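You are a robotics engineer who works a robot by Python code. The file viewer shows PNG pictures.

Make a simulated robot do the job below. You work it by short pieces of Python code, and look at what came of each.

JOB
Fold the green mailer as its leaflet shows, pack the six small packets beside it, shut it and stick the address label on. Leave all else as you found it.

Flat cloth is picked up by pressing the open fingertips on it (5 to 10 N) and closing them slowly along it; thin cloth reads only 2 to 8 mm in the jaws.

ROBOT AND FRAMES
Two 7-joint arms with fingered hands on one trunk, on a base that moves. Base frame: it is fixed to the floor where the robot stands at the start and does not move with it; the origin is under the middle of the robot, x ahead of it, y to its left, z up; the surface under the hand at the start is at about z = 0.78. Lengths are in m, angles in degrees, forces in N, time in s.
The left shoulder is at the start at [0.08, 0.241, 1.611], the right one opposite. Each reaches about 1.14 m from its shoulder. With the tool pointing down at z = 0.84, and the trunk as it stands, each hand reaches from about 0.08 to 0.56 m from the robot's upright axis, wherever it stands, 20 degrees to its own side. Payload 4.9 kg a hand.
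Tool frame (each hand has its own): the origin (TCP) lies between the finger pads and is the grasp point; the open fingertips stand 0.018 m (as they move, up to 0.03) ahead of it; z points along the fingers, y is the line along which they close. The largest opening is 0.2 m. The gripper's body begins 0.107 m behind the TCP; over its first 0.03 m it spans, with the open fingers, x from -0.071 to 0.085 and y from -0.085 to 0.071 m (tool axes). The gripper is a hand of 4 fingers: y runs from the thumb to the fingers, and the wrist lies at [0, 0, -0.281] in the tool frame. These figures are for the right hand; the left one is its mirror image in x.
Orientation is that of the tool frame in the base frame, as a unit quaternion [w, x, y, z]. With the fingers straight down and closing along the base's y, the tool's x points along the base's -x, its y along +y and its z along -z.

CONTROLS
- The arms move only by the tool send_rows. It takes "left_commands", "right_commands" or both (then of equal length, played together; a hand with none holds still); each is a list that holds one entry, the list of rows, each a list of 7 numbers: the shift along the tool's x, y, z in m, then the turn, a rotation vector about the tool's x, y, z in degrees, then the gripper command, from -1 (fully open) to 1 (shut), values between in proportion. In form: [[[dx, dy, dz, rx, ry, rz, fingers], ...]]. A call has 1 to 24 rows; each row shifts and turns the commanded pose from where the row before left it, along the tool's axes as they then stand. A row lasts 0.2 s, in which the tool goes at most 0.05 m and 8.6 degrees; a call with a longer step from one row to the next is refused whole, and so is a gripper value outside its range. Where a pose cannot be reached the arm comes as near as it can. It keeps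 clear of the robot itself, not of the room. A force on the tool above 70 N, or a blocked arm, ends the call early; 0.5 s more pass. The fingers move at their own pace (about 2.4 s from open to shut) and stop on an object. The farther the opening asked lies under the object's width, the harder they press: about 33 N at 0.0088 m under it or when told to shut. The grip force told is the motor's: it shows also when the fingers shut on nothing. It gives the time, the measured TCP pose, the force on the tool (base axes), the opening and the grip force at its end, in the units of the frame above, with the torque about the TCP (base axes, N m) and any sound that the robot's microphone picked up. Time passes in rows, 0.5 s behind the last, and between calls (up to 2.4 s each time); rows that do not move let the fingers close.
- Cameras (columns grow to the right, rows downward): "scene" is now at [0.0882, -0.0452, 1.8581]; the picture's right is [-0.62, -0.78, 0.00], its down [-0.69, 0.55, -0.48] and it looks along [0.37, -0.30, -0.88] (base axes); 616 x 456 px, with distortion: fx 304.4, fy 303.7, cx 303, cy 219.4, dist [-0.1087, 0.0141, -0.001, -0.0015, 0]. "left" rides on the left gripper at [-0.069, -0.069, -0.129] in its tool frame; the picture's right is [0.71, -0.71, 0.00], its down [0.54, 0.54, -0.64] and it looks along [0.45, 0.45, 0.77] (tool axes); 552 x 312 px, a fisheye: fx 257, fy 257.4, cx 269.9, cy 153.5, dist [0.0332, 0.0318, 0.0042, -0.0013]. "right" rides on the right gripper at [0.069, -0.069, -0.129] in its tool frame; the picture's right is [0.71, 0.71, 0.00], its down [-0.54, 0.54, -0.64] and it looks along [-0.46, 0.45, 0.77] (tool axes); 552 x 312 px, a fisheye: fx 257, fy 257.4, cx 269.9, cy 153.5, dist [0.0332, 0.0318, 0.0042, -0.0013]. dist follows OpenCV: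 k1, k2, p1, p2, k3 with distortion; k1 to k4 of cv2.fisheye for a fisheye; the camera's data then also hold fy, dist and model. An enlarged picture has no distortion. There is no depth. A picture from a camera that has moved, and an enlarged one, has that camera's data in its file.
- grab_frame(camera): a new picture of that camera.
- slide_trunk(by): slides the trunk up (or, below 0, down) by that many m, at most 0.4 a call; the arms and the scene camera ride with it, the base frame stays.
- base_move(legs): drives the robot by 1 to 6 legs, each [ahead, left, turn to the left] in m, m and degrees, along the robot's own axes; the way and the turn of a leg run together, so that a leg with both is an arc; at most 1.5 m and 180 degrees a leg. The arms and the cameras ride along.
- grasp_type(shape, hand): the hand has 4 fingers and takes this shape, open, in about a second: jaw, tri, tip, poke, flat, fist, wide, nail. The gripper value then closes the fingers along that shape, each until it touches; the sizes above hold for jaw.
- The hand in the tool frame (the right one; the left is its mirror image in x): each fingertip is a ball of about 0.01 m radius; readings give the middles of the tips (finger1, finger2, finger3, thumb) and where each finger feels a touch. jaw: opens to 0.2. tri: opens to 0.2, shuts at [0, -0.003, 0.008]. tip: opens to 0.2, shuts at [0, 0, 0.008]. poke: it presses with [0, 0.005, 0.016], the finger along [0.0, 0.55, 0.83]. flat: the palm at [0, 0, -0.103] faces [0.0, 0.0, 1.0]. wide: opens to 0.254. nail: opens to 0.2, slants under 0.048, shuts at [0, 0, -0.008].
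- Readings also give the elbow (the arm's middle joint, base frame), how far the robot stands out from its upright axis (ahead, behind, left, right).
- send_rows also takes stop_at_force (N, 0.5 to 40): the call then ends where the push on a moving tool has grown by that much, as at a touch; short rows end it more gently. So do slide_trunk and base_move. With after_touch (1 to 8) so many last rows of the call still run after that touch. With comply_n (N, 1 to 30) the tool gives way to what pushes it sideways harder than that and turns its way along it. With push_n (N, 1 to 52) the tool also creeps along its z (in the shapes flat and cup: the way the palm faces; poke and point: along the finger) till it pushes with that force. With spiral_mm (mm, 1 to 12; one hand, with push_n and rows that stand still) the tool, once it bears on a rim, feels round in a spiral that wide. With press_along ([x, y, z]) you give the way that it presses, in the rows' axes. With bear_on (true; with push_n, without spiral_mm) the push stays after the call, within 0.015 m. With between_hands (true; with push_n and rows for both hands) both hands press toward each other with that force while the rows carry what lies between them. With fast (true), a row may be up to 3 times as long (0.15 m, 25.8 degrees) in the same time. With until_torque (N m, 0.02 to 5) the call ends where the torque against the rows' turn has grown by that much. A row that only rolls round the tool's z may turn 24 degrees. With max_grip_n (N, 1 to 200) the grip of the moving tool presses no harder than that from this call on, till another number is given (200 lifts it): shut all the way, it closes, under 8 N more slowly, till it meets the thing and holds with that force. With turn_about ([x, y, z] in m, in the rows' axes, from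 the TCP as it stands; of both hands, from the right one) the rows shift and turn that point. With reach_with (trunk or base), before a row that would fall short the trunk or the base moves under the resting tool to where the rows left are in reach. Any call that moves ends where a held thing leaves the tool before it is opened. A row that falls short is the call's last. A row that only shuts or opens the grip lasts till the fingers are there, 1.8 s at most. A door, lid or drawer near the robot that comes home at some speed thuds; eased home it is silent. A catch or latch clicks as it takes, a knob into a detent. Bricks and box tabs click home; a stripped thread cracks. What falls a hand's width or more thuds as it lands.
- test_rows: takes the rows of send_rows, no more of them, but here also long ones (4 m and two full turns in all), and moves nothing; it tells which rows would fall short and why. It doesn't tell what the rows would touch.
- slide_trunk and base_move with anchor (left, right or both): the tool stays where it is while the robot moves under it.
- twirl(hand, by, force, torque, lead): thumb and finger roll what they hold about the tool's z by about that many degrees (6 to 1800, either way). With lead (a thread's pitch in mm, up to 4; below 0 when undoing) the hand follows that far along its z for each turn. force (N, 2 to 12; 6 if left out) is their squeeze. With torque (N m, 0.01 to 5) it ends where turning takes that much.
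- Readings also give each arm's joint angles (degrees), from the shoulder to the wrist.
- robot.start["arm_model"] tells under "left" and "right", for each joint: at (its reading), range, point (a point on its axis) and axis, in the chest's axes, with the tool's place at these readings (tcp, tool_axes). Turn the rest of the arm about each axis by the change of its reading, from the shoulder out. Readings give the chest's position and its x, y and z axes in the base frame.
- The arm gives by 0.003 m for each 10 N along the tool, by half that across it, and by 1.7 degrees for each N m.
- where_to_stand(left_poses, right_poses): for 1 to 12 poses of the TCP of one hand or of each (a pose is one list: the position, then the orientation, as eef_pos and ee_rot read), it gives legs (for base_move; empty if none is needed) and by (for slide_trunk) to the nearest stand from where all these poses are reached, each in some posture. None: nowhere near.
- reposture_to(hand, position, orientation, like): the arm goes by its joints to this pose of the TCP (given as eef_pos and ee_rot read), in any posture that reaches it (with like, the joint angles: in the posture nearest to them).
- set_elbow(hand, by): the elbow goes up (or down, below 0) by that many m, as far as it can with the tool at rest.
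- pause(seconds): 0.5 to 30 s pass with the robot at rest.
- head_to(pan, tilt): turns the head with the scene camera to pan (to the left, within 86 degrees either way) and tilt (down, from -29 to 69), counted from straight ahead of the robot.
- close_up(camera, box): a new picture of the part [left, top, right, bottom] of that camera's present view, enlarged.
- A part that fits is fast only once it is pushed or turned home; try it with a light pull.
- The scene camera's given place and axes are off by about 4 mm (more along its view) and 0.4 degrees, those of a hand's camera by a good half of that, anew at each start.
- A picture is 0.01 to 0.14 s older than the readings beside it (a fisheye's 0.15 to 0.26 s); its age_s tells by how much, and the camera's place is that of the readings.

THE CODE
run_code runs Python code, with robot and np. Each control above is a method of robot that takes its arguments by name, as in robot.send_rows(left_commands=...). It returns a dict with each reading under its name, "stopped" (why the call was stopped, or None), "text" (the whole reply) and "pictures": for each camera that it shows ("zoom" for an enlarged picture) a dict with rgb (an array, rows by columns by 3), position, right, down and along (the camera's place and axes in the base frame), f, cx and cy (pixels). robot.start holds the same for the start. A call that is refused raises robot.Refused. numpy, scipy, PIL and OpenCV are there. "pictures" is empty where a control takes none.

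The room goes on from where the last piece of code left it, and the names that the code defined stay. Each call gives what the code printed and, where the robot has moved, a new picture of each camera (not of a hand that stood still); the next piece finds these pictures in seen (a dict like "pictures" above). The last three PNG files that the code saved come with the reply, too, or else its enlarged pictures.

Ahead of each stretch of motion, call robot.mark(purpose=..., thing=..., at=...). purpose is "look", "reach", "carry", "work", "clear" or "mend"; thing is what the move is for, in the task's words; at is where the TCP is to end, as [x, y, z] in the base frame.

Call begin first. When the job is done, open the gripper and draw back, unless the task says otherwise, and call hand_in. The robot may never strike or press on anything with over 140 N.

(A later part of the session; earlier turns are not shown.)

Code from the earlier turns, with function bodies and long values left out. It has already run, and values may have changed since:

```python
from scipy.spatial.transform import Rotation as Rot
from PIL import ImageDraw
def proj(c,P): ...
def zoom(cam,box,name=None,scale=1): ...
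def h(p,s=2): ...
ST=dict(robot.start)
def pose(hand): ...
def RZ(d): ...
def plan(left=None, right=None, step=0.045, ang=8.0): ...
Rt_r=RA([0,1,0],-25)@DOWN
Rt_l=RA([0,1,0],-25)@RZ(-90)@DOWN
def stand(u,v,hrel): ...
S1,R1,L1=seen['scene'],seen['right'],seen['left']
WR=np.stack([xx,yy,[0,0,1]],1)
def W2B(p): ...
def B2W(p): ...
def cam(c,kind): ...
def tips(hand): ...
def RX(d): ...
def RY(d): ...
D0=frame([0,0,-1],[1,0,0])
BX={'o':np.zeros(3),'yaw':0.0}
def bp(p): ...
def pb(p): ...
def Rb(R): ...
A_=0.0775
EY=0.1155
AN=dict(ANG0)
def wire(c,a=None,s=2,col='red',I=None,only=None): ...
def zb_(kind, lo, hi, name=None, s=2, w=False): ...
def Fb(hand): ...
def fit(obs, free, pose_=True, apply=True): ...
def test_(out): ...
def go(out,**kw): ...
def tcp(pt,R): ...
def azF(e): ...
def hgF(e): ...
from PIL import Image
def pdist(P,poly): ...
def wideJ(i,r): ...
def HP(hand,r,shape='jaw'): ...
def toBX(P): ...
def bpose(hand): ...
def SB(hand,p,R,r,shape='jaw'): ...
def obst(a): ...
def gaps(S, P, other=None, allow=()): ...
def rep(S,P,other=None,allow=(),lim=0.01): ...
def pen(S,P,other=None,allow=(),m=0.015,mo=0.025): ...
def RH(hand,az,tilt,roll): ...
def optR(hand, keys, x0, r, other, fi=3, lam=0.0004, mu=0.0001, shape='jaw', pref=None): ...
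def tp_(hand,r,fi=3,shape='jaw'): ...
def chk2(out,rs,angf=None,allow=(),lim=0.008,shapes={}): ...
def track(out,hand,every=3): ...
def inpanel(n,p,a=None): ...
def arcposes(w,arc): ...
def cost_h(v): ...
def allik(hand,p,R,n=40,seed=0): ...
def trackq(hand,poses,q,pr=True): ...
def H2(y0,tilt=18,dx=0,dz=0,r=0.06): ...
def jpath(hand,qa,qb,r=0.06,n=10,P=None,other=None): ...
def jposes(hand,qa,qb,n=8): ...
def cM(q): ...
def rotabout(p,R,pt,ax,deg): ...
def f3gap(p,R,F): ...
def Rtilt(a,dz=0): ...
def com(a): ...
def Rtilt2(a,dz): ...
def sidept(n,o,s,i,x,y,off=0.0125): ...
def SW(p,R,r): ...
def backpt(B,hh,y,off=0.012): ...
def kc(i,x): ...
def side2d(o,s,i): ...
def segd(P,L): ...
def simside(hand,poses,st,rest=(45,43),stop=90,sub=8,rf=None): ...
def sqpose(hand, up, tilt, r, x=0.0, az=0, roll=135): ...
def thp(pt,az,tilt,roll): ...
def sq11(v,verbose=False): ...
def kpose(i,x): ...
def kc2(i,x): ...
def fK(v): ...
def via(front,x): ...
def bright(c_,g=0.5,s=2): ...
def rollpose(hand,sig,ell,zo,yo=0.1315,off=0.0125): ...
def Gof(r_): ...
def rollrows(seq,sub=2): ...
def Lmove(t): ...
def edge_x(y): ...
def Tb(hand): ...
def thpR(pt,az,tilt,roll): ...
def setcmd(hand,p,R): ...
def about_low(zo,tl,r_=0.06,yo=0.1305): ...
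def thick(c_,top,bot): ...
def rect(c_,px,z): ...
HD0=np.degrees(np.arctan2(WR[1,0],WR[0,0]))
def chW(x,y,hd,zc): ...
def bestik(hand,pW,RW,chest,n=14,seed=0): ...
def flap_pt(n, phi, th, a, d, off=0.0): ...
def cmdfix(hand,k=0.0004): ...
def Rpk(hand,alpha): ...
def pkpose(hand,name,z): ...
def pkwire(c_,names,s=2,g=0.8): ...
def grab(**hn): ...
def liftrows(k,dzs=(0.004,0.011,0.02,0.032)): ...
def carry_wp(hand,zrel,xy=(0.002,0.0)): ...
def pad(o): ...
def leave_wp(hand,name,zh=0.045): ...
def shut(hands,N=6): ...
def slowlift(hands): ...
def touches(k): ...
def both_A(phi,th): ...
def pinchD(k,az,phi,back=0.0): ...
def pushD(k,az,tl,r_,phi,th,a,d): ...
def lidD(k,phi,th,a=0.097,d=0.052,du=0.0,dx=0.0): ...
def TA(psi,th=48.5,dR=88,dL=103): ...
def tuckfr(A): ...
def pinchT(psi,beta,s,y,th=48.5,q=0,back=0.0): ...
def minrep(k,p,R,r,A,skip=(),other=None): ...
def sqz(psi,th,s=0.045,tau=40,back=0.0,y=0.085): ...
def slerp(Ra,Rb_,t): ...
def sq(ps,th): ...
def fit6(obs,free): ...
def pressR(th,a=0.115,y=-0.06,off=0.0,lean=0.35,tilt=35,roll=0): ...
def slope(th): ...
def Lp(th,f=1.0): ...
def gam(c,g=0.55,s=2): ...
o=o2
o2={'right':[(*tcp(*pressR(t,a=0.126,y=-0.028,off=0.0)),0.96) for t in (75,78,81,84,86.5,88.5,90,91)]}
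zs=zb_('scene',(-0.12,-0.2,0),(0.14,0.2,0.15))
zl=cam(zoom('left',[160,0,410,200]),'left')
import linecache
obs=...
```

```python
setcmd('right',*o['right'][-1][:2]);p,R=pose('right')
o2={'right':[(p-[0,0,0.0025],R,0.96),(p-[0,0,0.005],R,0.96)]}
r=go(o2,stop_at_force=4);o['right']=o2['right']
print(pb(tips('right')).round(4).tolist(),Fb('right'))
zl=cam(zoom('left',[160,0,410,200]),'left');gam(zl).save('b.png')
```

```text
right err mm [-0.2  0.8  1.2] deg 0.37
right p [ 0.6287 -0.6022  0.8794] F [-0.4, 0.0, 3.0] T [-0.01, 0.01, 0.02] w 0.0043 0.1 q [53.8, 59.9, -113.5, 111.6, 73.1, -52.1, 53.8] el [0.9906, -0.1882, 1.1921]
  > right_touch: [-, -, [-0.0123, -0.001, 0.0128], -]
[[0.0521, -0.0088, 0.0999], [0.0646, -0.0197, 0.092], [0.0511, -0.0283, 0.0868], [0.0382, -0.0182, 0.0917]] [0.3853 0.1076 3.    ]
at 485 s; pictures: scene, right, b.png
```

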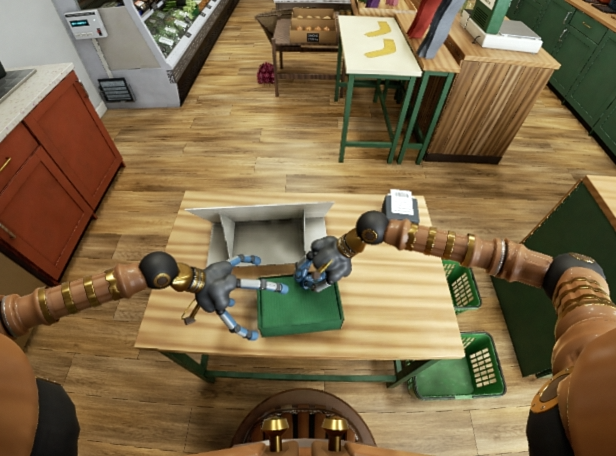

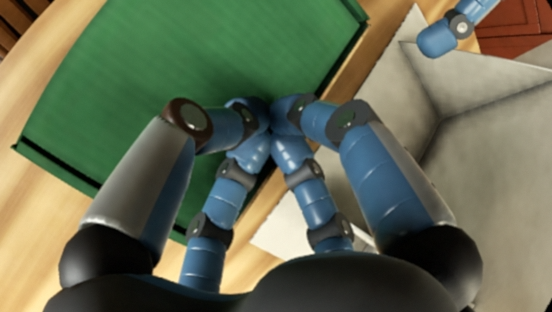

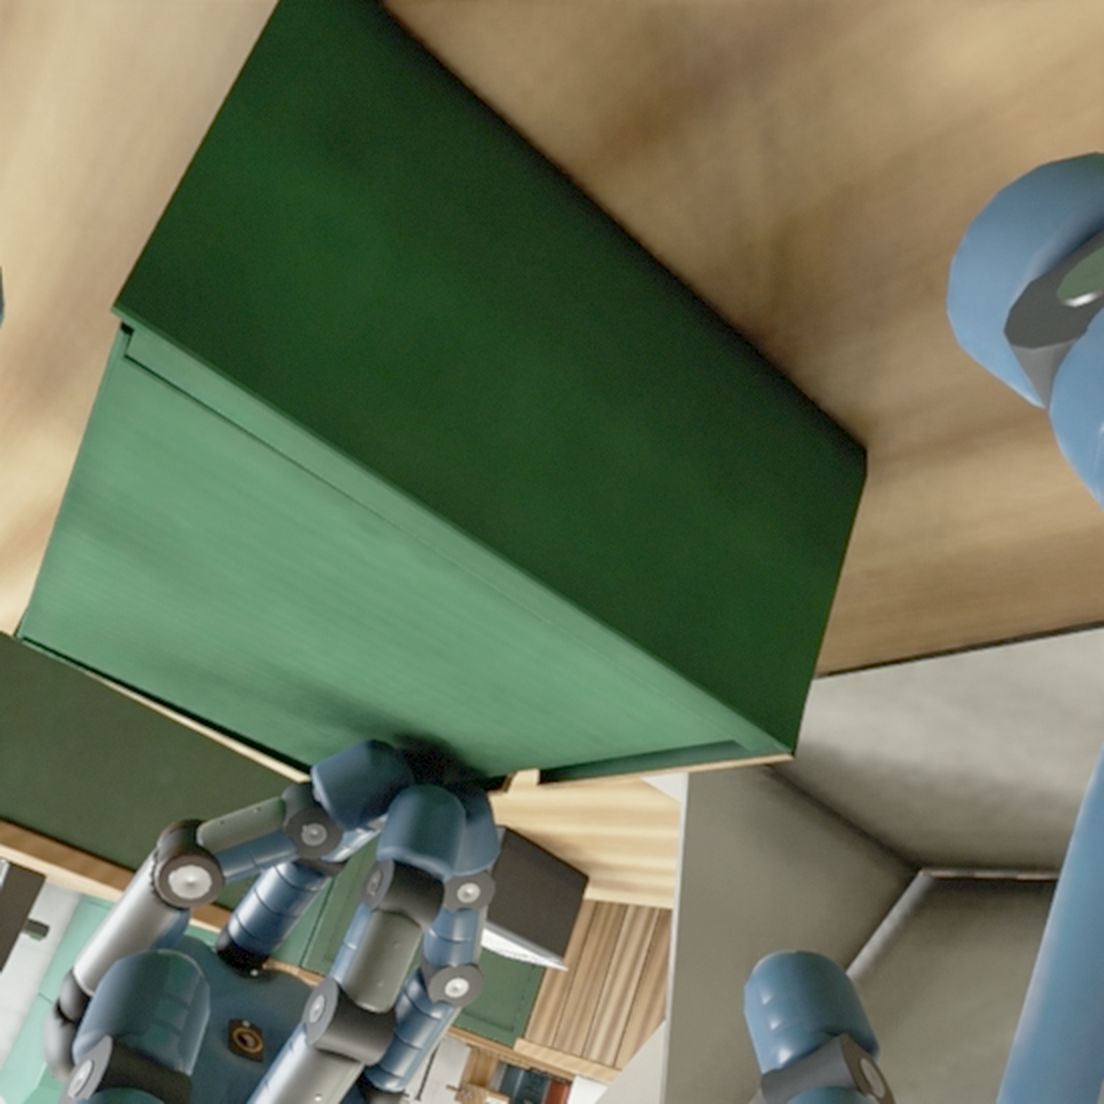

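```python
AN.update(TA(90,91,90,90))
setcmd('right',*o['right'][-1][:2]);p0,R0=bpose('right')
Rg=RH('right',0,25,0);cg=np.array([0.001,-0.085,0.0635]);pg=cg-Rg[:,2]*0.008
print('grip',rep(SB('right',pg,Rg,0.092),obst(AN),lim=0.015),rep(SB('right',pg,Rg,0.104),obst(AN),lim=0.015))
GW=Gof(0.104)
o2=plan(right=[(*tcp(p0+[-0.008,-0.010,0.024],slerp(R0,Rg,0.2)),0.6,0.014),(*tcp([0.002,-0.103,0.127],Rg),GW,0.011),(*tcp(pg-Rg[:,2]*0.035,Rg),GW,0.009)])
n=len(o2['right']);print(n)
for lag in (0,2): chk2(o2,{'left':0.1025,'right':lambda i:float(np.clip(0.012+0.0083*(i+1-lag),0.012,0.104))},lim=0.012);print()
track(o2,'right',4)
```

```text
grip {'F': (-2, 'f2'), 'B': (3, 'th'), 'lid': (3, 'th'), 'tuck': (5, 'f2'), 'eFR': (12, 'f2'), 'eBR': (14, 'th'), 'oR': (14, 'th'), 'sR': (11, 'th'), 'iR': (11, 'th'), 'dR': (10, 'th'), 'table': (13, 'f3')} {'F': (9, 'f2'), 'B': (13, 'th'), 'lid': (14, 'th'), 'table': (8, 'f3')}
13
0 [('right', {'lid': (1, 'f3')})]
1 [('right', {'lid': (9, 'f3')})]
2 [('right', {'lid': (5, 'f3')})]
3 [('right', {'lid': (2, 'f3')})]
4 [('right', {'lid': (-1, 'f3'), 'eFR': (8, 'f3'), 'oR': (6, 'f3'), 'sR': (1, 'f3'), 'iR': (1, 'f3'), 'dR': (0, 'f3')})]
5 [('right', {'lid': (1, 'f3'), 'eFR': (3, 'f3'), 'oR': (-6, 'f3'), 'sR': (-6, 'f3'), 'iR': (-4, 'f3'), 'dR': (1, 'f3')})]
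6 [('right', {'eFR': (12, 'f3'), 'oR': (4, 'f3'), 'sR': (4, 'f3'), 'iR': (10, 'f3')})]

0 [('right', {'lid': (6, 'f3')})]
3 [('right', {'lid': (11, 'f3')})]
4 [('right', {'lid': (7, 'f3')})]
5 [('right', {'lid': (4, 'f3'), 'oR': (8, 'f3'), 'sR': (4, 'f3'), 'iR': (4, 'f3'), 'dR': (5, 'f3')})]
6 [('right', {'lid': (6, 'f3'), 'eFR': (10, 'f3'), 'oR': (-1, 'f3'), 'sR': (-1, 'f3'), 'iR': (2, 'f3'), 'dR': (6, 'f3')})]
7 [('right', {'oR': (8, 'f3'), 'sR': (8, 'f3')})]

0 [  54.   61. -113.  112.   74.  -53.   54.] err 0.0 0.0 elbow [-0.18 -0.52  0.42]
4 [  57.   64. -114.  117.   72.  -56.   57.] err 0.0 0.0 elbow [-0.19 -0.54  0.45]
8 [  60.   67. -116.  121.   70.  -58.   58.] err 0.0 0.0 elbow [-0.21 -0.56  0.46]
12 [  60.   67. -119.  120.   68.  -57.   58.] err 0.0 0.0 elbow [-0.21 -0.56  0.46]
at 485 s; pictures: none, as the robot has not moved
```

```python
cg=np.array([0.003,-0.085,0.0645]);pg=cg-Rg[:,2]*0.008
o2=plan(right=[(*tcp(p0+[-0.010,-0.018,0.034],slerp(R0,Rg,0.2)),0.6,0.021),(*tcp([0.012,-0.088,0.143],slerp(R0,Rg,0.7)),GW,0.017),(*tcp([0.003,-0.108,0.132],Rg),GW,0.009),(*tcp(pg-Rg[:,2]*0.035,Rg),GW,0.010)])
n=len(o2['right']);print(n)
for lag in (0,2): chk2(o2,{'left':0.1025,'right':lambda i:float(np.clip(0.012+0.0083*(i+1-lag),0.012,0.104))},lim=0.012);print()
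robot.mark(purpose='reach',thing='green mailer',at=list(map(float,bp(pg))))
r=go(o2);o['right']=o2['right']
zl=cam(zoom('left',[160,0,410,200]),'left');gam(zl).save('b.png')
zs=zb_('scene',(-0.12,-0.2,0),(0.14,0.2,0.15));wire(zs,only=('F','B','lid','oL','oR')).save('a.png')
print(pb(tips('right')).round(4).tolist())
```

```text
12
0 [('right', {'lid': (6, 'f3')})]

0 [('right', {'lid': (11, 'f3')})]
11 [('right', {'F': (11, 'f2'), 'B': (11, 'th'), 'lid': (11, 'th')})]

right err mm [-1.  -1.2 -1.3] deg 0.46
right p [ 0.6958 -0.5404  0.8822] F [-0.1, -0.3, 0.3] T [-0.01, 0.0, 0.0] w 0.1868 0.0 q [59.9, 66.5, -118.4, 120.4, 67.6, -57.9, 59.2] el [1.0264, -0.152, 1.2346]
[[0.0046, -0.0042, 0.139], [0.1079, -0.0992, 0.0952], [0.0036, -0.1921, 0.0509], [-0.1004, -0.0972, 0.095]]
at 488 s; pictures: scene, right, b.png, a.png
```

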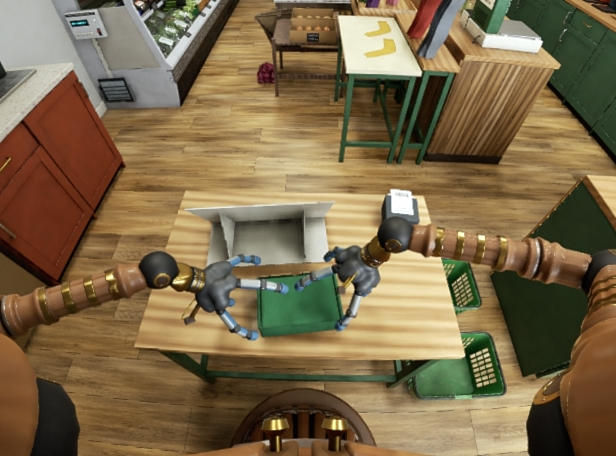

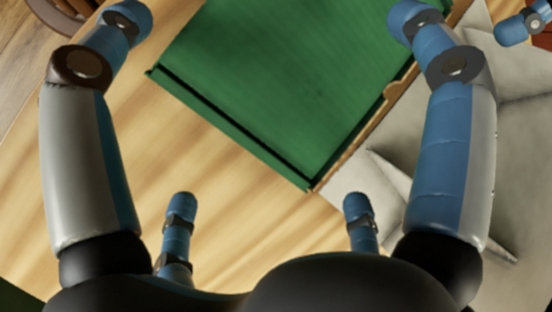

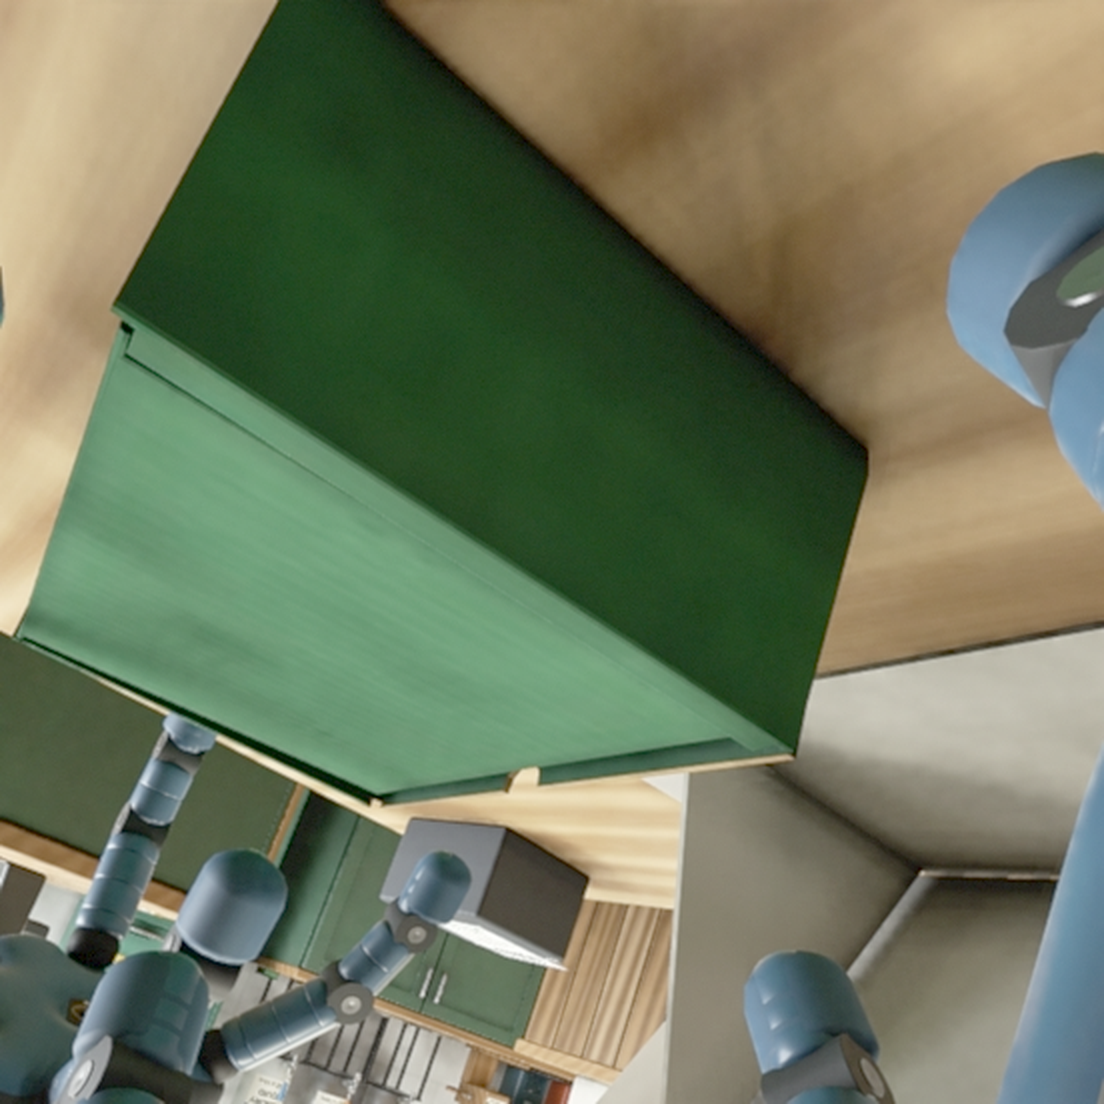

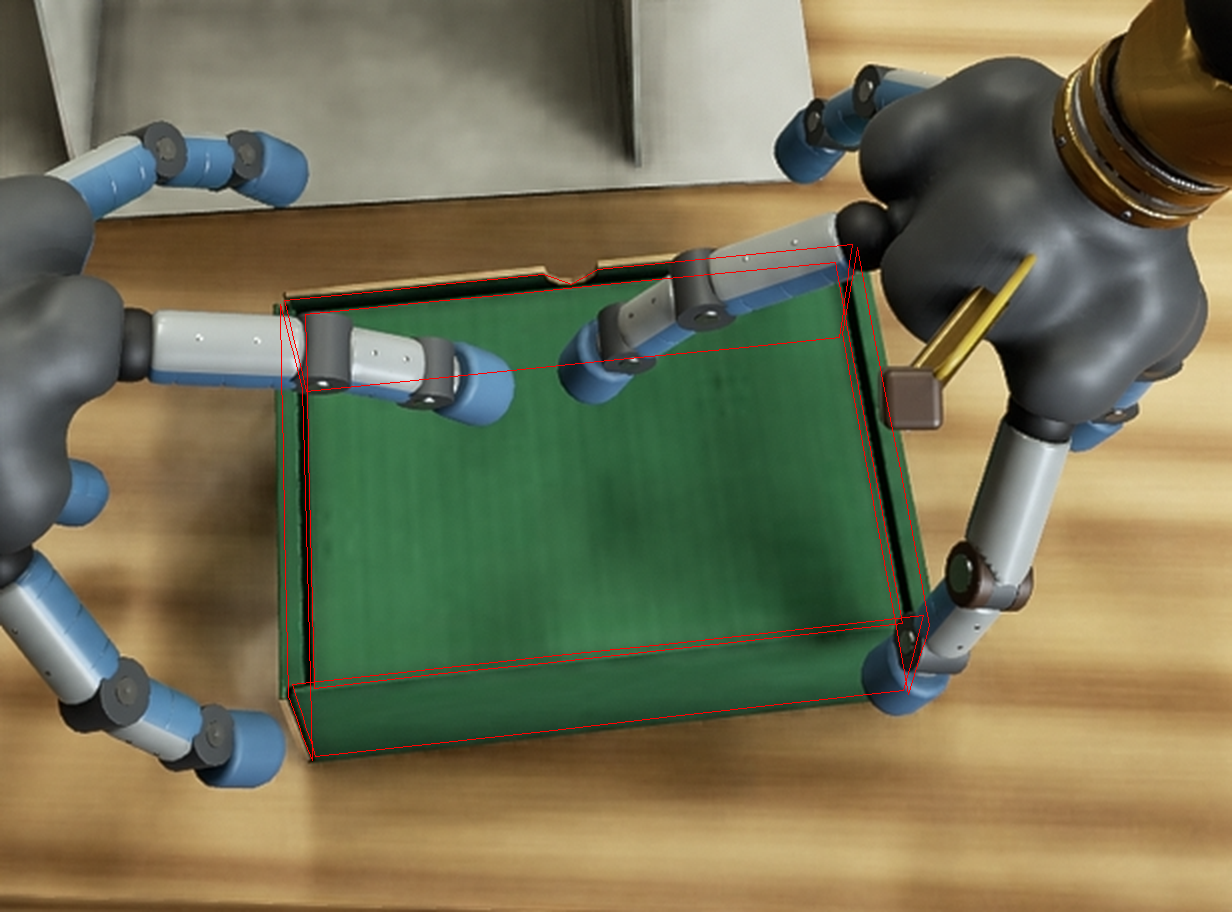

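```python
def Rlab(hand,az,pitch,up=0):
    # W frame: fingers point along -x turned by az, nose down by pitch; camera on top when up=0
    z=np.array([-1.,0,0]);u=np.array([0,0,1.]);w=np.cross(u,z)
    R=np.c_[np.cross(u,z),u,z]            # x, y=up, z
    R=R@RZ((-135 if hand=='left' else 135)*1.0+up)
    c=R@np.array([-1 if hand=='left' else 1,-1,0])
    if c[2]<1.3 and up==0: R=np.c_[np.cross(u,z),u,z]@RZ(135 if hand=='left' else -135)
    return RZ(az)@RY(-pitch)@R
R_=Rlab('left',0,20);print(R_[:,2],R_@np.array([-1,-1,0]))
for zc in (1.25,1.35,1.45):
    print('zc',zc)
    print(' pinch',bestik('left',np.array([0.437,-0.388,0.0735]),Rlab('left',-9,0),chW(1.10,-0.2,177.5,zc)))
    print(' lay  ',bestik('left',np.array([0.165,-0.275,0.118]),Rlab('left',-6,22),chW(0.85,-0.3,177.5,zc)))
    print(' press',bestik('right',np.array([0.07,-0.27,0.09]),RX(-15)@RZ(180+45)@D0,chW(0.85,-0.3,177.5,zc)))
print(Rt_l.round(2),Rt_r.round(2),ST['left_joint angles'],ST['right_joint angles'])
```

```text
[-0.9397  0.     -0.342 ] [-0.4837  0.      1.3289]
zc 1.25
 pinch [(26, [12.0, -20.0, -8.0, 121.0, -136.0, 16.0, -91.0], [1.13, -0.42, 0.04]), (26, [23.0, -21.0, -16.0, 121.0, -129.0, 19.0, -100.0], [1.13, -0.39, 0.04]), (26, [35.0, -23.0, -24.0, 121.0, -123.0, 23.0, -109.0], [1.12, -0.35, 0.04])]
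 lay   [(24, [33.0, 67.0, -113.0, 123.0, -10.0, -91.0, -130.0], [0.4, -0.71, 0.28]), (24, [70.0, -34.0, -81.0, 123.0, -24.0, -46.0, 122.0], [0.82, -0.3, 0.1]), (18, [42.0, 45.0, -103.0, 123.0, -20.0, -84.0, -154.0], [0.5, -0.7, 0.15])]
 press [(33, [21.0, 91.0, -107.0, 74.0, 107.0, -63.0, 1.0], [0.36, 0.08, 0.47]), (21, [-49.0, 79.0, 90.0, 74.0, -66.0, -94.0, -72.0], [0.45, -0.35, 0.39]), (19, [17.0, 61.0, -61.0, 74.0, 64.0, -96.0, -2.0], [0.4, 0.04, 0.27])]
zc 1.35
 pinch [(40, [-25.0, -21.0, 17.0, 107.0, 43.0, 4.0, 98.0], [1.12, -0.51, 0.14]), (40, [51.0, -25.0, -31.0, 107.0, 87.0, -28.0, 34.0], [1.1, -0.31, 0.15]), (40, [34.0, -22.0, -21.0, 107.0, 92.0, -20.0, 35.0], [1.12, -0.36, 0.14])]
 lay   [(29, [68.0, -37.0, -69.0, 113.0, -15.0, -31.0, 113.0], [0.84, -0.29, 0.21]), (26, [32.0, 62.0, -121.0, 113.0, -17.0, -85.0, -123.0], [0.41, -0.7, 0.34]), (20, [-75.0, -5.0, 40.0, 113.0, 144.0, 53.0, -5.0], [0.74, -0.55, 0.12])]
 press [(32, [17.0, 87.0, -115.0, 68.0, 109.0, -55.0, -3.0], [0.35, 0.05, 0.53]), (26, [-48.0, 71.0, 91.0, 68.0, -59.0, -89.0, -71.0], [0.46, -0.33, 0.43]), (20, [12.0, 50.0, -49.0, 68.0, 49.0, -95.0, -11.0], [0.43, -0.0, 0.3])]
zc 1.45
 pinch [(46, [-30.0, -18.0, 20.0, 90.0, 15.0, 17.0, 126.0], [1.09, -0.51, 0.23]), (38, [-23.0, -17.0, 16.0, 90.0, 6.0, 17.0, 134.0], [1.09, -0.49, 0.23]), (38, [69.0, -26.0, -38.0, 90.0, 99.0, -40.0, 12.0], [1.06, -0.28, 0.25])]
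 lay   [(30, [69.0, -36.0, -64.0, 101.0, -3.0, -19.0, 103.0], [0.83, -0.3, 0.3]), (27, [-80.0, -8.0, 43.0, 101.0, 135.0, 44.0, 10.0], [0.74, -0.57, 0.22]), (26, [30.0, -10.0, -54.0, 101.0, 138.0, 33.0, -8.0], [0.8, -0.49, 0.23])]
 press [(34, [-44.0, 64.0, 91.0, 58.0, -54.0, -81.0, -67.0], [0.46, -0.29, 0.48]), (31, [14.0, 77.0, -116.0, 58.0, 106.0, -52.0, -9.0], [0.36, 0.03, 0.56]), (27, [5.0, 44.0, -40.0, 58.0, 40.0, -88.0, -20.0], [0.45, -0.04, 0.37])]
[[-0.    0.91  0.42]
 [ 1.    0.    0.  ]
 [-0.    0.42 -0.91]] [[-0.91  0.    0.42]
 [ 0.    1.    0.  ]
 [-0.42  0.   -0.91]] [81.1, 67.7, -128.0, 127.3, 66.6, -40.7, -42.4] [59.9, 66.5, -118.4, 120.4, 67.6, -57.9, 59.2]
at 488 s; pictures: none, as the robot has not moved
```

```python
def topW(c,x0,x1,y0,y1,z=0.0,res=0.004):
    xs=np.arange(x1,x0,-res);ys=np.arange(y1,y0,-res);XX,YY=np.meshgrid(xs,ys,indexing='ij')
    P=np.c_[XX.ravel(),YY.ravel(),np.full(XX.size,z-0.78)]@WR.T+W2B([0,0,0])
    q=proj(c,P);d=(P-c['position'])@c['along'];dd=np.linalg.norm(P-c['position'],axis=1);q[d/dd<0.5]=-10
    import cv2
    im=cv2.remap(c['rgb'],q[:,0].reshape(XX.shape).astype(np.float32),q[:,1].reshape(XX.shape).astype(np.float32),cv2.INTER_LINEAR)
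    I=Image.fromarray(im);D=ImageDraw.Draw(I);f=lambda x,y:((y1-y)/res,(x1-x)/res)
    for x in np.arange(np.ceil(x0*2)/2,x1,0.5): D.line([f(x,y0),f(x,y1)],fill='cyan');D.text(f(x,y1),'x%.1f'%x,fill='yellow')
    for y in np.arange(np.ceil(y0*2)/2,y1,0.5): D.line([f(x0,y),f(x1,y)],fill='cyan');D.text(f(x1,y),'y%.1f'%y,fill='yellow')
    D.polygon([f(*p) for p in[(-0.105,0.493),(-0.1475,-0.48),(0.477,-0.51),(0.52,0.47)]],outline='red')
    return I,D,f
cs=cam(robot.grab_frame(camera='scene')['pictures']['scene'],'scene')
I,D,f=topW(cs,-1.0,2.4,-1.6,2.2)
for t in [(-0.06,-0.58,-22),(0.20,-1.22,50),(1.15,-1.24,120),(1.52,-0.36,180)]:
    s_=stand(*t);w=B2W([s_[0],s_[1],0.78]);print(w.round(2),s_[2]-HD0);a,b=f(w[0],w[1]);D.ellipse([a-75,b-75,a+75,b+75],outline='magenta')
I.save('a.png')
I2,D2,f2=topW(S1 if 'dist' in S1 or 'kind' in S1 else cam(S1,'scene'),-1.0,2.4,-1.6,2.2);I2.save('b.png')
```

```text
[0.93 0.22 0.  ] -201.75308462009502
[0.67 0.86 0.  ] -129.75308462009502
[-0.28  0.88  0.  ] -59.753084620095024
[-0.65 -0.    0.  ] 0.24691537990497636
at 488 s; pictures: a.png, b.png
```

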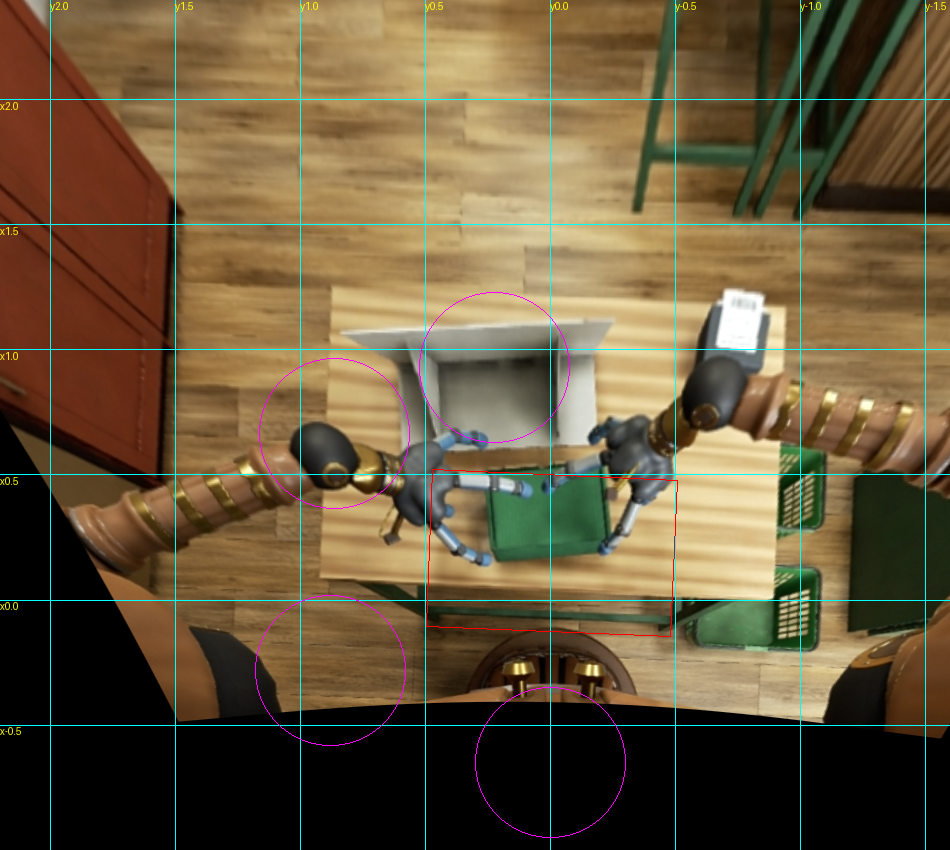

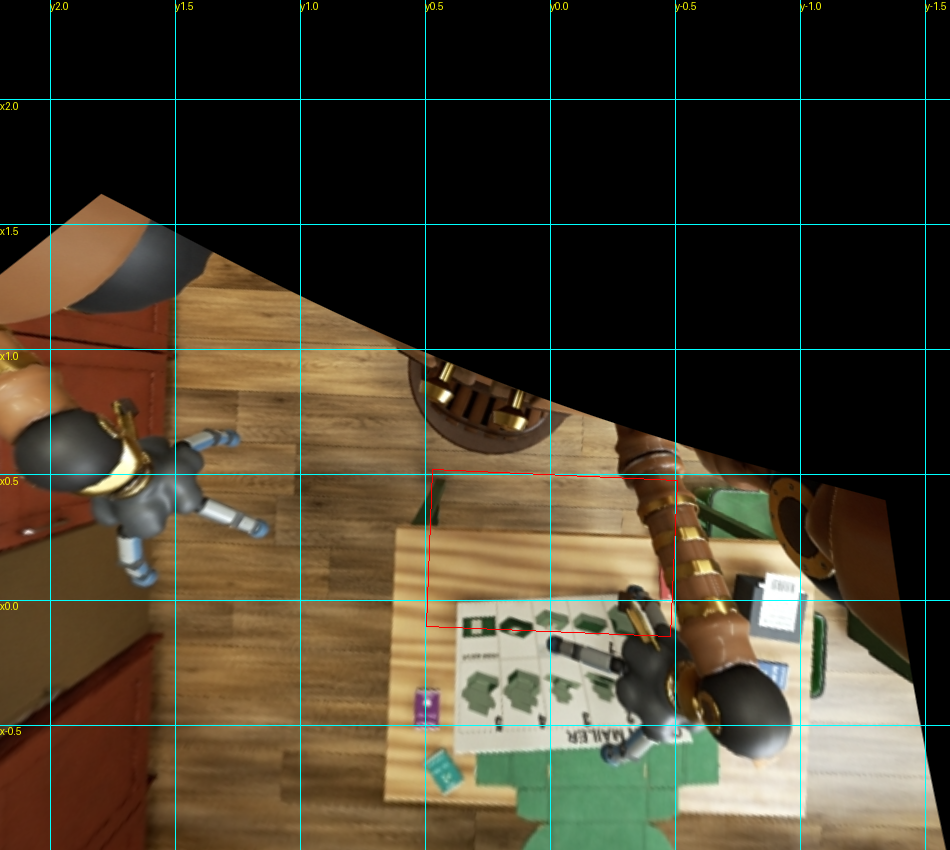

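```python
def toR(RW,hd): return RZ(hd)@RZ(-180)@RW      # a start-side orientation, as carried at heading hd (W)
def WP(p,RW): return W2B(np.array(p,float)),WR@RW
pLW=B2W(pose('left')[0]);RLW=WR.T@pose('left')[1]
for up in (0,90,-90,180):
    Rt=toR(Rlab('left',-12,45,up),-1);print(up,'cam dir',(Rt@np.array([-1,-1,0])/1.414).round(2),'turn',round(np.degrees(Rot.from_matrix(RLW.T@Rt).magnitude())))
for up in (90,-90):
    print('up',up)
    Rt=toR(Rlab('left',-12,45,up),-1);pt=np.array([0.0,0.28,0.24])
    ps=[WP(pLW+(pt-pLW)*t,slerp(RLW,Rt,t)) for t in (0.25,0.5,0.75,1)]
    Rp=toR(Rlab('left',-9+2.5,0,up),-1);pp_=np.array([-0.444+0.66,0.16,0.0735])
    ps+=[WP(pt+(pp_-pt)*t,slerp(Rt,Rp,t)) for t in (0.33,0.66,1)]
    Rl=toR(Rlab('left',-6+2.5,22,up),-1);ps+=[WP([-0.444+0.685,-0.05,0.118],Rl)]
    trackq('left',ps,np.array(ST['left_joint angles'],float))
```

```text
0 cam dir [ 0.69 -0.16  0.71] turn 161
90 cam dir [-0.22 -0.97  0.  ] turn 115
-90 cam dir [0.22 0.97 0.  ] turn 81
180 cam dir [-0.69  0.16 -0.71] turn 47
up 90
[  99.   62. -130.  133.   60.  -41.  -23.] 0.0 0.0 el [-0.34  0.66  0.42]
[ 107.   67. -135.  140.   41.  -35.   16.] 0.0 0.0 el [-0.4   0.67  0.45]
[ 107.   73. -138.  147.   13.  -39.   68.] 0.0 0.0 el [-0.41  0.69  0.49]
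[ 107.   74. -135.  147.    9.  -47.   98.] 33.6 3.3 el [-0.4   0.69  0.5 ]
[ 107.   59. -144.  139.  -21.  -47.  108.] 0.0 0.0 el [-0.4   0.63  0.39]
[ 107.   44. -147.  120.  -53.  -36.  128.] 0.0 0.0 el [-0.39  0.56  0.3 ]
[  86.   35. -139.   93.  -89.  -46.  167.] 0.0 0.0 el [-0.29  0.49  0.26]
[  85.    5. -126.  101.  -46.  -48.  100.] 0.0 0.0 el [-0.32  0.28  0.2 ]
up -90
[  83.   72. -127.  136.   50.  -48.  -42.] 0.0 0.0 el [-0.22  0.67  0.48]
[  85.   75. -128.  144.   34.  -54.  -46.] 0.0 0.0 el [-0.24  0.68  0.51]
[  91.   78. -131.  147.   21.  -55.  -58.] 14.9 1.4 el [-0.28  0.7   0.53]
[ 107.   74. -135.  147.    9.  -47.  -82.] 33.6 3.3 el [-0.4   0.69  0.5 ]
[ 107.   59. -144.  139.  -21.  -47.  -72.] 0.0 0.0 el [-0.4   0.63  0.39]
[ 107.   44. -147.  120.  -53.  -36.  -52.] 0.0 0.0 el [-0.39  0.56  0.3 ]
[  86.   35. -139.   93.  -89.  -46.  -13.] 0.0 0.0 el [-0.29  0.49  0.26]
[  85.    5. -126.  101.  -46.  -48.  -80.] 0.0 0.0 el [-0.32  0.28  0.2 ]
at 488 s; pictures: none, as the robot has not moved
```

```python
setcmd('right',*o['right'][-1][:2])
o2=plan(right=[(*tcp(pg+[0,0,0.001],Rg),GW,0.013)]);c=o2['right'][-1]
o2['right']+=[(*c[:2],Gof(0.086))]*3
robot.mark(purpose='reach',thing='green mailer',at=list(map(float,c[0])))
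r=go(o2,max_grip_n=8);o['right']=o2['right']
print(pb(tips('right')).round(4).tolist(),Fb('right'))
```

```text
right err mm [-0.1 -0.   0.2] deg 0.31
right p [ 0.6927 -0.5535  0.853 ] F [0.3, -0.5, -0.7] T [-0.01, 0.04, 0.02] w 0.1476 0.8 q [58.7, 63.6, -120.1, 117.6, 64.7, -56.7, 59.2] el [1.0184, -0.1647, 1.2139]
  > right_touch: [-, [0.0006, 0.074, 0.0083], -, [0.0002, -0.0809, 0.0047]]
[[0.0036, -0.0093, 0.1002], [0.0862, -0.0857, 0.0653], [0.003, -0.1571, 0.0318], [-0.0875, -0.0849, 0.0658]] [-0.4234  0.4009 -0.7   ]
at 491 s; pictures: scene, right
```

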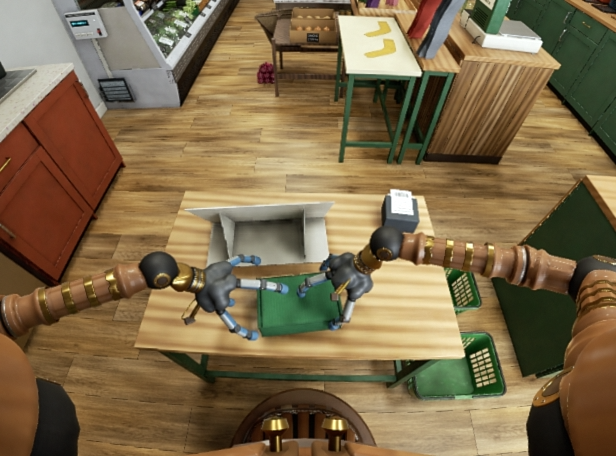

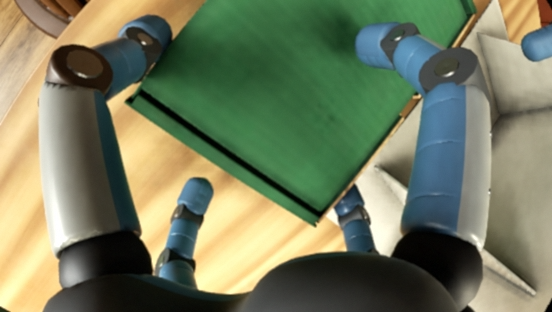

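```python
zs=zb_('scene',(-0.12,-0.2,0),(0.14,0.2,0.15));wire(zs,only=('F','B','lid','oL','oR')).save('a.png')
zl=cam(zoom('left',[160,0,410,200]),'left');gam(zl).save('b.png')
zr=cam(zoom('right',[100,0,420,240]),'right');gam(zr,0.8).save('c.png')
print(r['text'])
```

```text
time_s: 491.4
left_eef_pos: [0.6384, -0.7601, 0.8999]
left_ee_rot: [-0.011, 0.19, 0.922, 0.336]
left_force: [0.1, 0.1, 0.1]
left_mean force: [-0.32, -0.07, -0.31]
left_wrist_torque: [0.02, -0.01, -0.01]
left_gripper_width: 0.1837
left_grasp_force: 0.2
left_shape: jaw
left_fingertips: [[-0.1023, -0.0001, 0.0077], [0.0002, 0.1023, 0.0078], [0.1031, -0.0006, 0.0092], [0.0007, -0.1017, 0.0077]]
left_joint angles: [81.1, 67.7, -128.0, 127.3, 66.6, -40.7, -42.4]
left_elbow: [0.7067, -1.32, 1.2382]
right_eef_pos: [0.6927, -0.5535, 0.853]
right_ee_rot: [-0.173, -0.588, 0.779, -0.131]
right_force: [0.3, -0.5, -0.7]
right_mean force: [0.18, 0.6, 0.28]
right_wrist_torque: [-0.01, 0.04, 0.02]
right_gripper_width: 0.1476
right_grasp_force: 0.8
right_shape: jaw
right_fingertips: [[0.0831, 0.0001, 0.0089], [-0.0004, 0.0831, 0.0082], [-0.0798, 0.0003, 0.0082], [-0.0004, -0.0906, 0.0078]]
right_touch: [-, [0.0006, 0.074, 0.0083], -, [0.0002, -0.0809, 0.0047]]
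right_joint angles: [58.7, 63.6, -120.1, 117.6, 64.7, -56.7, 59.2]
right_elbow: [1.0184, -0.1647, 1.2139]
right joints allow a turn about the tool's z of: [150.0, -270.0]
trunk travel left (down, up): [-0.449, 0.391]
robot x, y, heading: [1.1033, -0.7995, 158.1]
stands out: [0.586, 0.3, 0.72, 0.632]
chest position: [1.0996, -0.7968, 1.4314]
chest axes: [[-0.9281, 0.3723, -0.0031], [-0.3723, -0.9281, -0.0004], [-0.003, 0.0008, 1.0]]
head pan, tilt: [0.1, 52.0]
at 491 s; pictures: a.png, b.png, c.png
```

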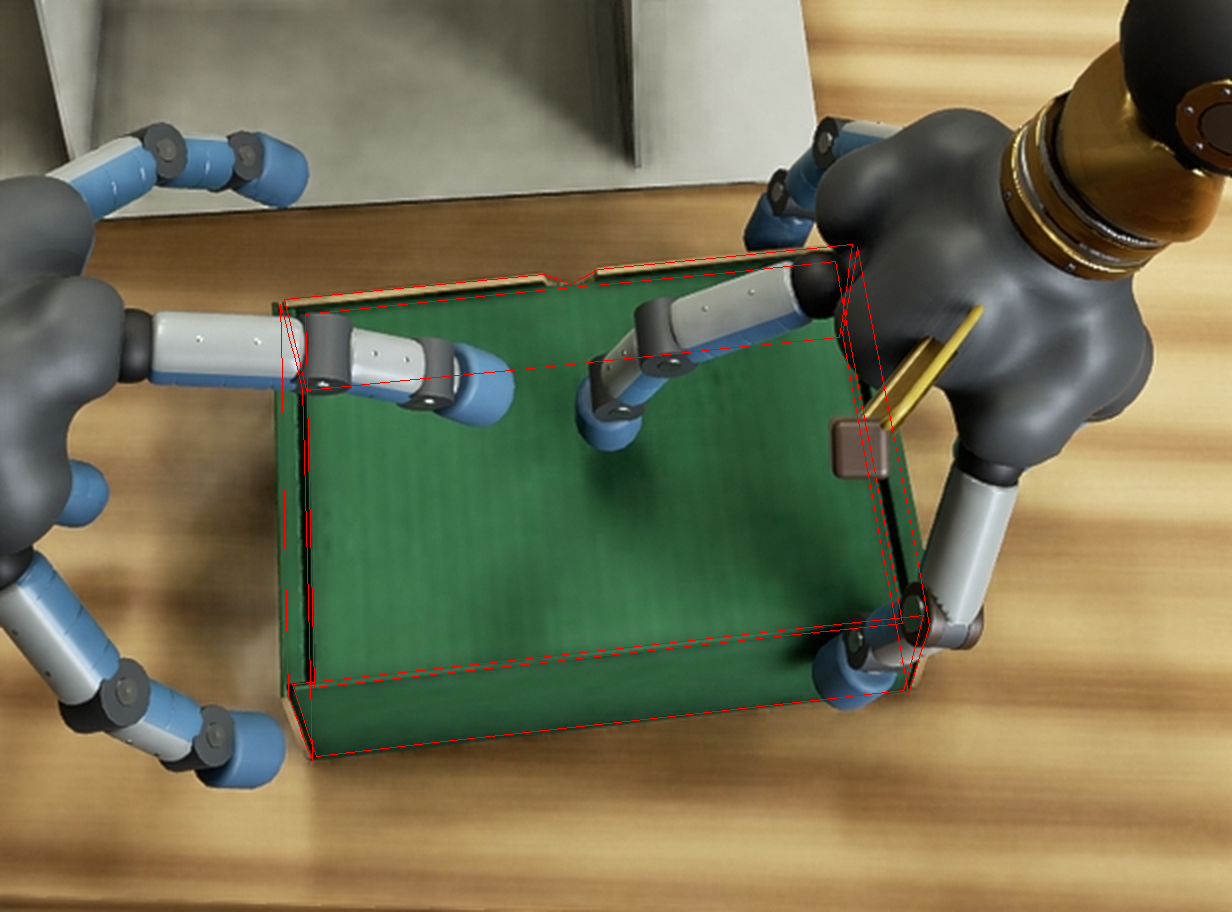

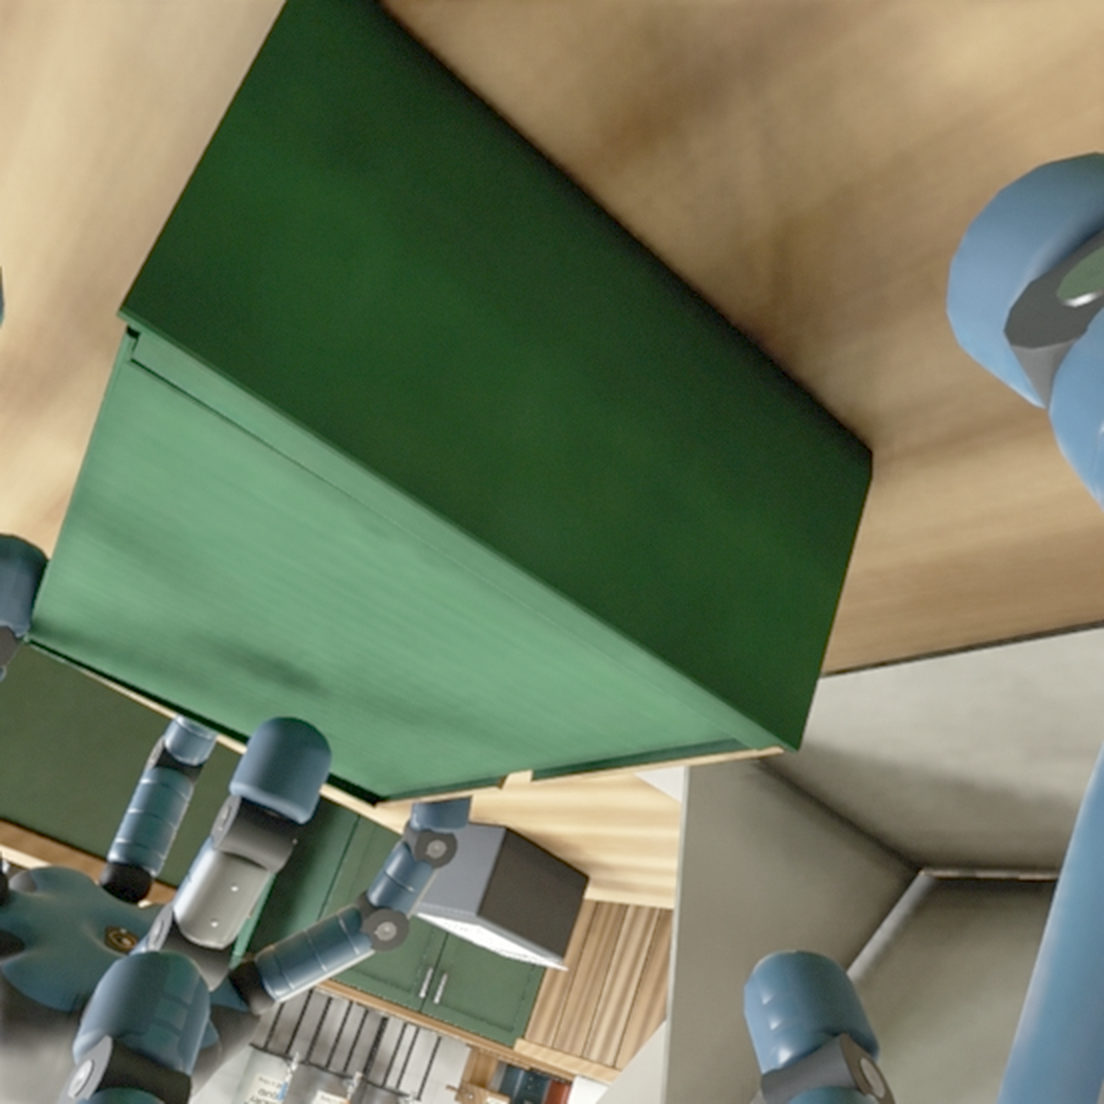

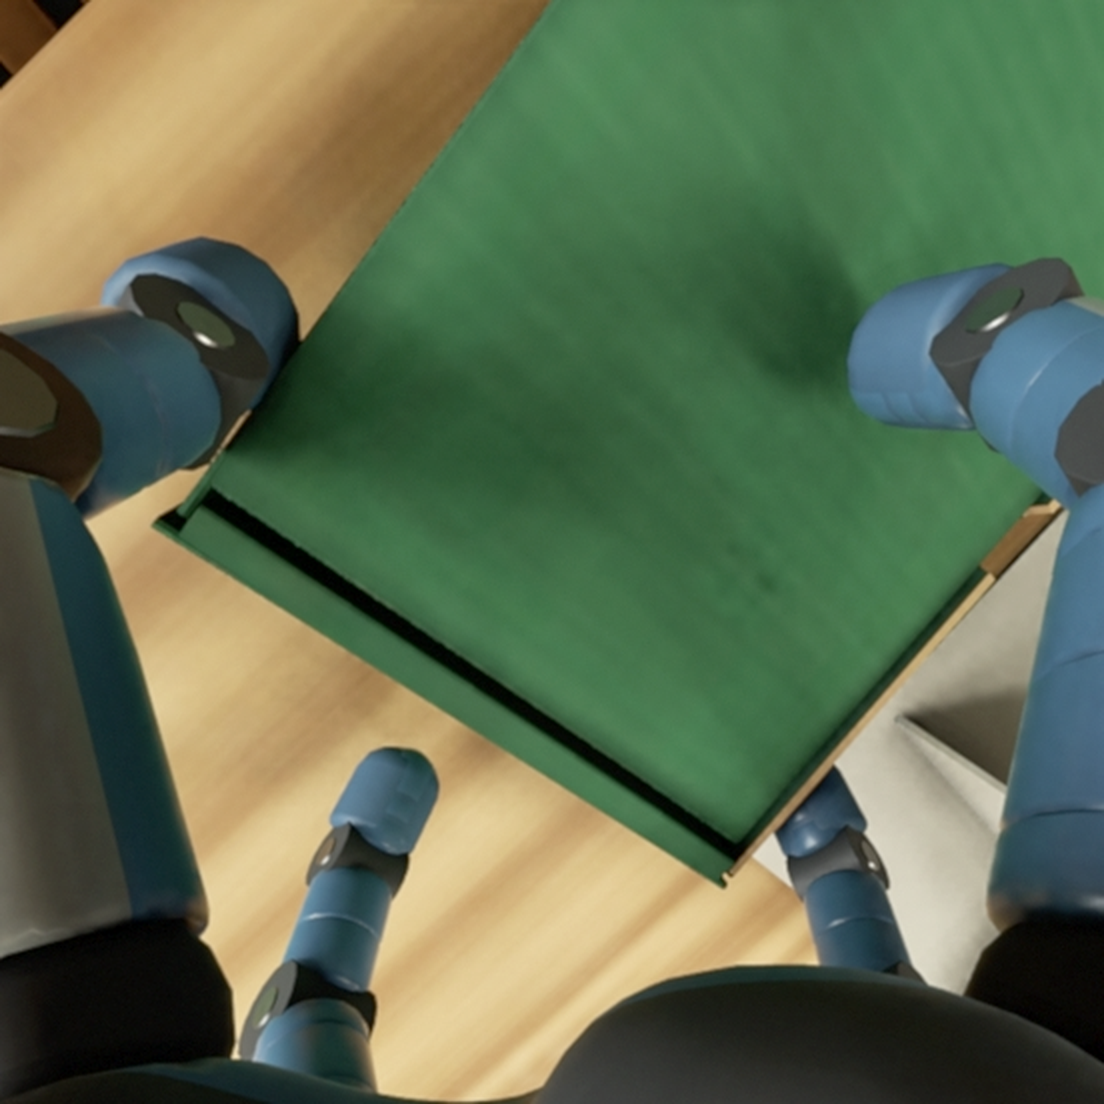

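```python
from scipy.interpolate import CubicSpline
for k in ('left','right'): setcmd(k,*o[k][-1][:2])
pb0,Rb0=bpose('right')
K=np.array([[*BX['o'][:2],BX['yaw']],[0.022,-0.10,3],[0.035,-0.20,0],[0.065,-0.265,-3],[0.115,-0.29,-6]])
s_=np.r_[0,np.cumsum(np.linalg.norm(np.diff(K[:,:2],axis=0),axis=1))];cs_=CubicSpline(s_,K,bc_type='natural')
tt=np.linspace(0,1,15)[1:];tt=(0.5-0.5*np.cos(np.pi*tt))*0.6+0.4*tt;g=Gof(0.083)
c=o['right'][-1];RR=[(*c[:2],g)]*2
for v in cs_(tt*s_[-1]): RR.append((W2B(np.array([v[0],v[1],0])+RZ(v[2])@pb0),WR@RZ(v[2])@Rb0,g))
pL,RL=pose('left');pLW=B2W(pL);RLW=WR.T@RL;RtL=slerp(RLW,toR(Rlab('left',-12,45,-90),-1),0.25);ptL=np.array([0.02,0.21,0.28])
LL=[]
for t in np.linspace(0,1,len(RR)+1)[1:]:
    u=0.5-0.5*np.cos(np.pi*t);LL.append((*WP(pLW+(ptL-pLW)*u,slerp(RLW,RtL,u)),-0.85 if t<0.4 else 0.4))
o2={'left':LL,'right':RR}
print(np.round([np.linalg.norm(RR[i+1][0]-RR[i][0]) for i in range(len(RR)-1)],3))
Pl={k:v for k,v in obst(AN).items() if k.startswith(('leaf','table'))}
for i in range(0,len(RR),3): print(i,rep(SB('right',pb(RR[i][0]),Rb(RR[i][1]),0.088),Pl,lim=0.06),rep(SB('left',pb(LL[i][0]),Rb(LL[i][1]),0.1),Pl,lim=0.06))
print(test_(o2)['text'][:60])
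```

```text
[0.    0.012 0.017 0.021 0.025 0.028 0.03  0.031 0.032 0.031 0.028 0.023 0.019 0.016 0.011]
0 {'table': (17, 'f3')} {'table': (43, 'th')}
3 {'table': (17, 'f3')} {}
6 {'table': (17, 'f3')} {}
9 {'table': (17, 'f3')} {}
12 {'table': (17, 'f3')} {}
15 {'table': (17, 'f3')} {}
every row is in reach
left fingertips at the last pose, as n
at 491 s; pictures: scene
```

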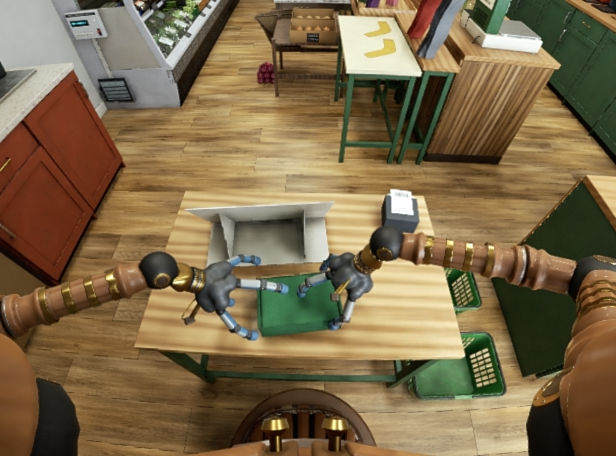

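```python
robot.mark(purpose='carry',thing='green mailer',at=list(map(float,RR[-1][0])))
r=go(o2,max_grip_n=8);o=o2
BX['o']=np.array([0.115,-0.29,0]);BX['yaw']=-6.0
print(pb(tips('right')).round(4).tolist(),Fb('right'))
zs=zb_('scene',(-0.12,-0.2,0),(0.36,0.22,0.15));wire(zs,only=('F','B','lid','oL','oR')).save('a.png')
```

```text
left err mm [ 1.7  2.3 -0.5] deg 0.46
right err mm [-0.8 -0.9  1.5] deg 0.36
left p [ 0.5961 -0.8307  1.0595] F [0.0, -0.8, 0.0] T [0.0, 0.03, 0.01] w 0.0622 7.1 q [85.2, 87.0, -112.7, 142.8, 71.8, -47.1, -46.0] el [0.7056, -1.3735, 1.3974]
right p [ 0.72   -0.2526  0.8543] F [0.9, -0.2, 0.5] T [0.0, 0.06, 0.05] w 0.1417 0.0 q [77.6, 73.3, -117.9, 100.4, 91.4, -53.8, 24.3] el [1.1511, -0.1236, 1.2832]
  > right_touch: [-, [-0.0003, 0.0765, 0.0073], -, [-0.0009, -0.0795, 0.0057]]
[[0.0035, -0.0124, 0.1014], [0.0865, -0.0844, 0.0671], [0.0032, -0.1529, 0.0345], [-0.0842, -0.0847, 0.0662]] [-0.8933 -0.228   0.5   ]
at 495 s; pictures: scene, right, left, a.png
```

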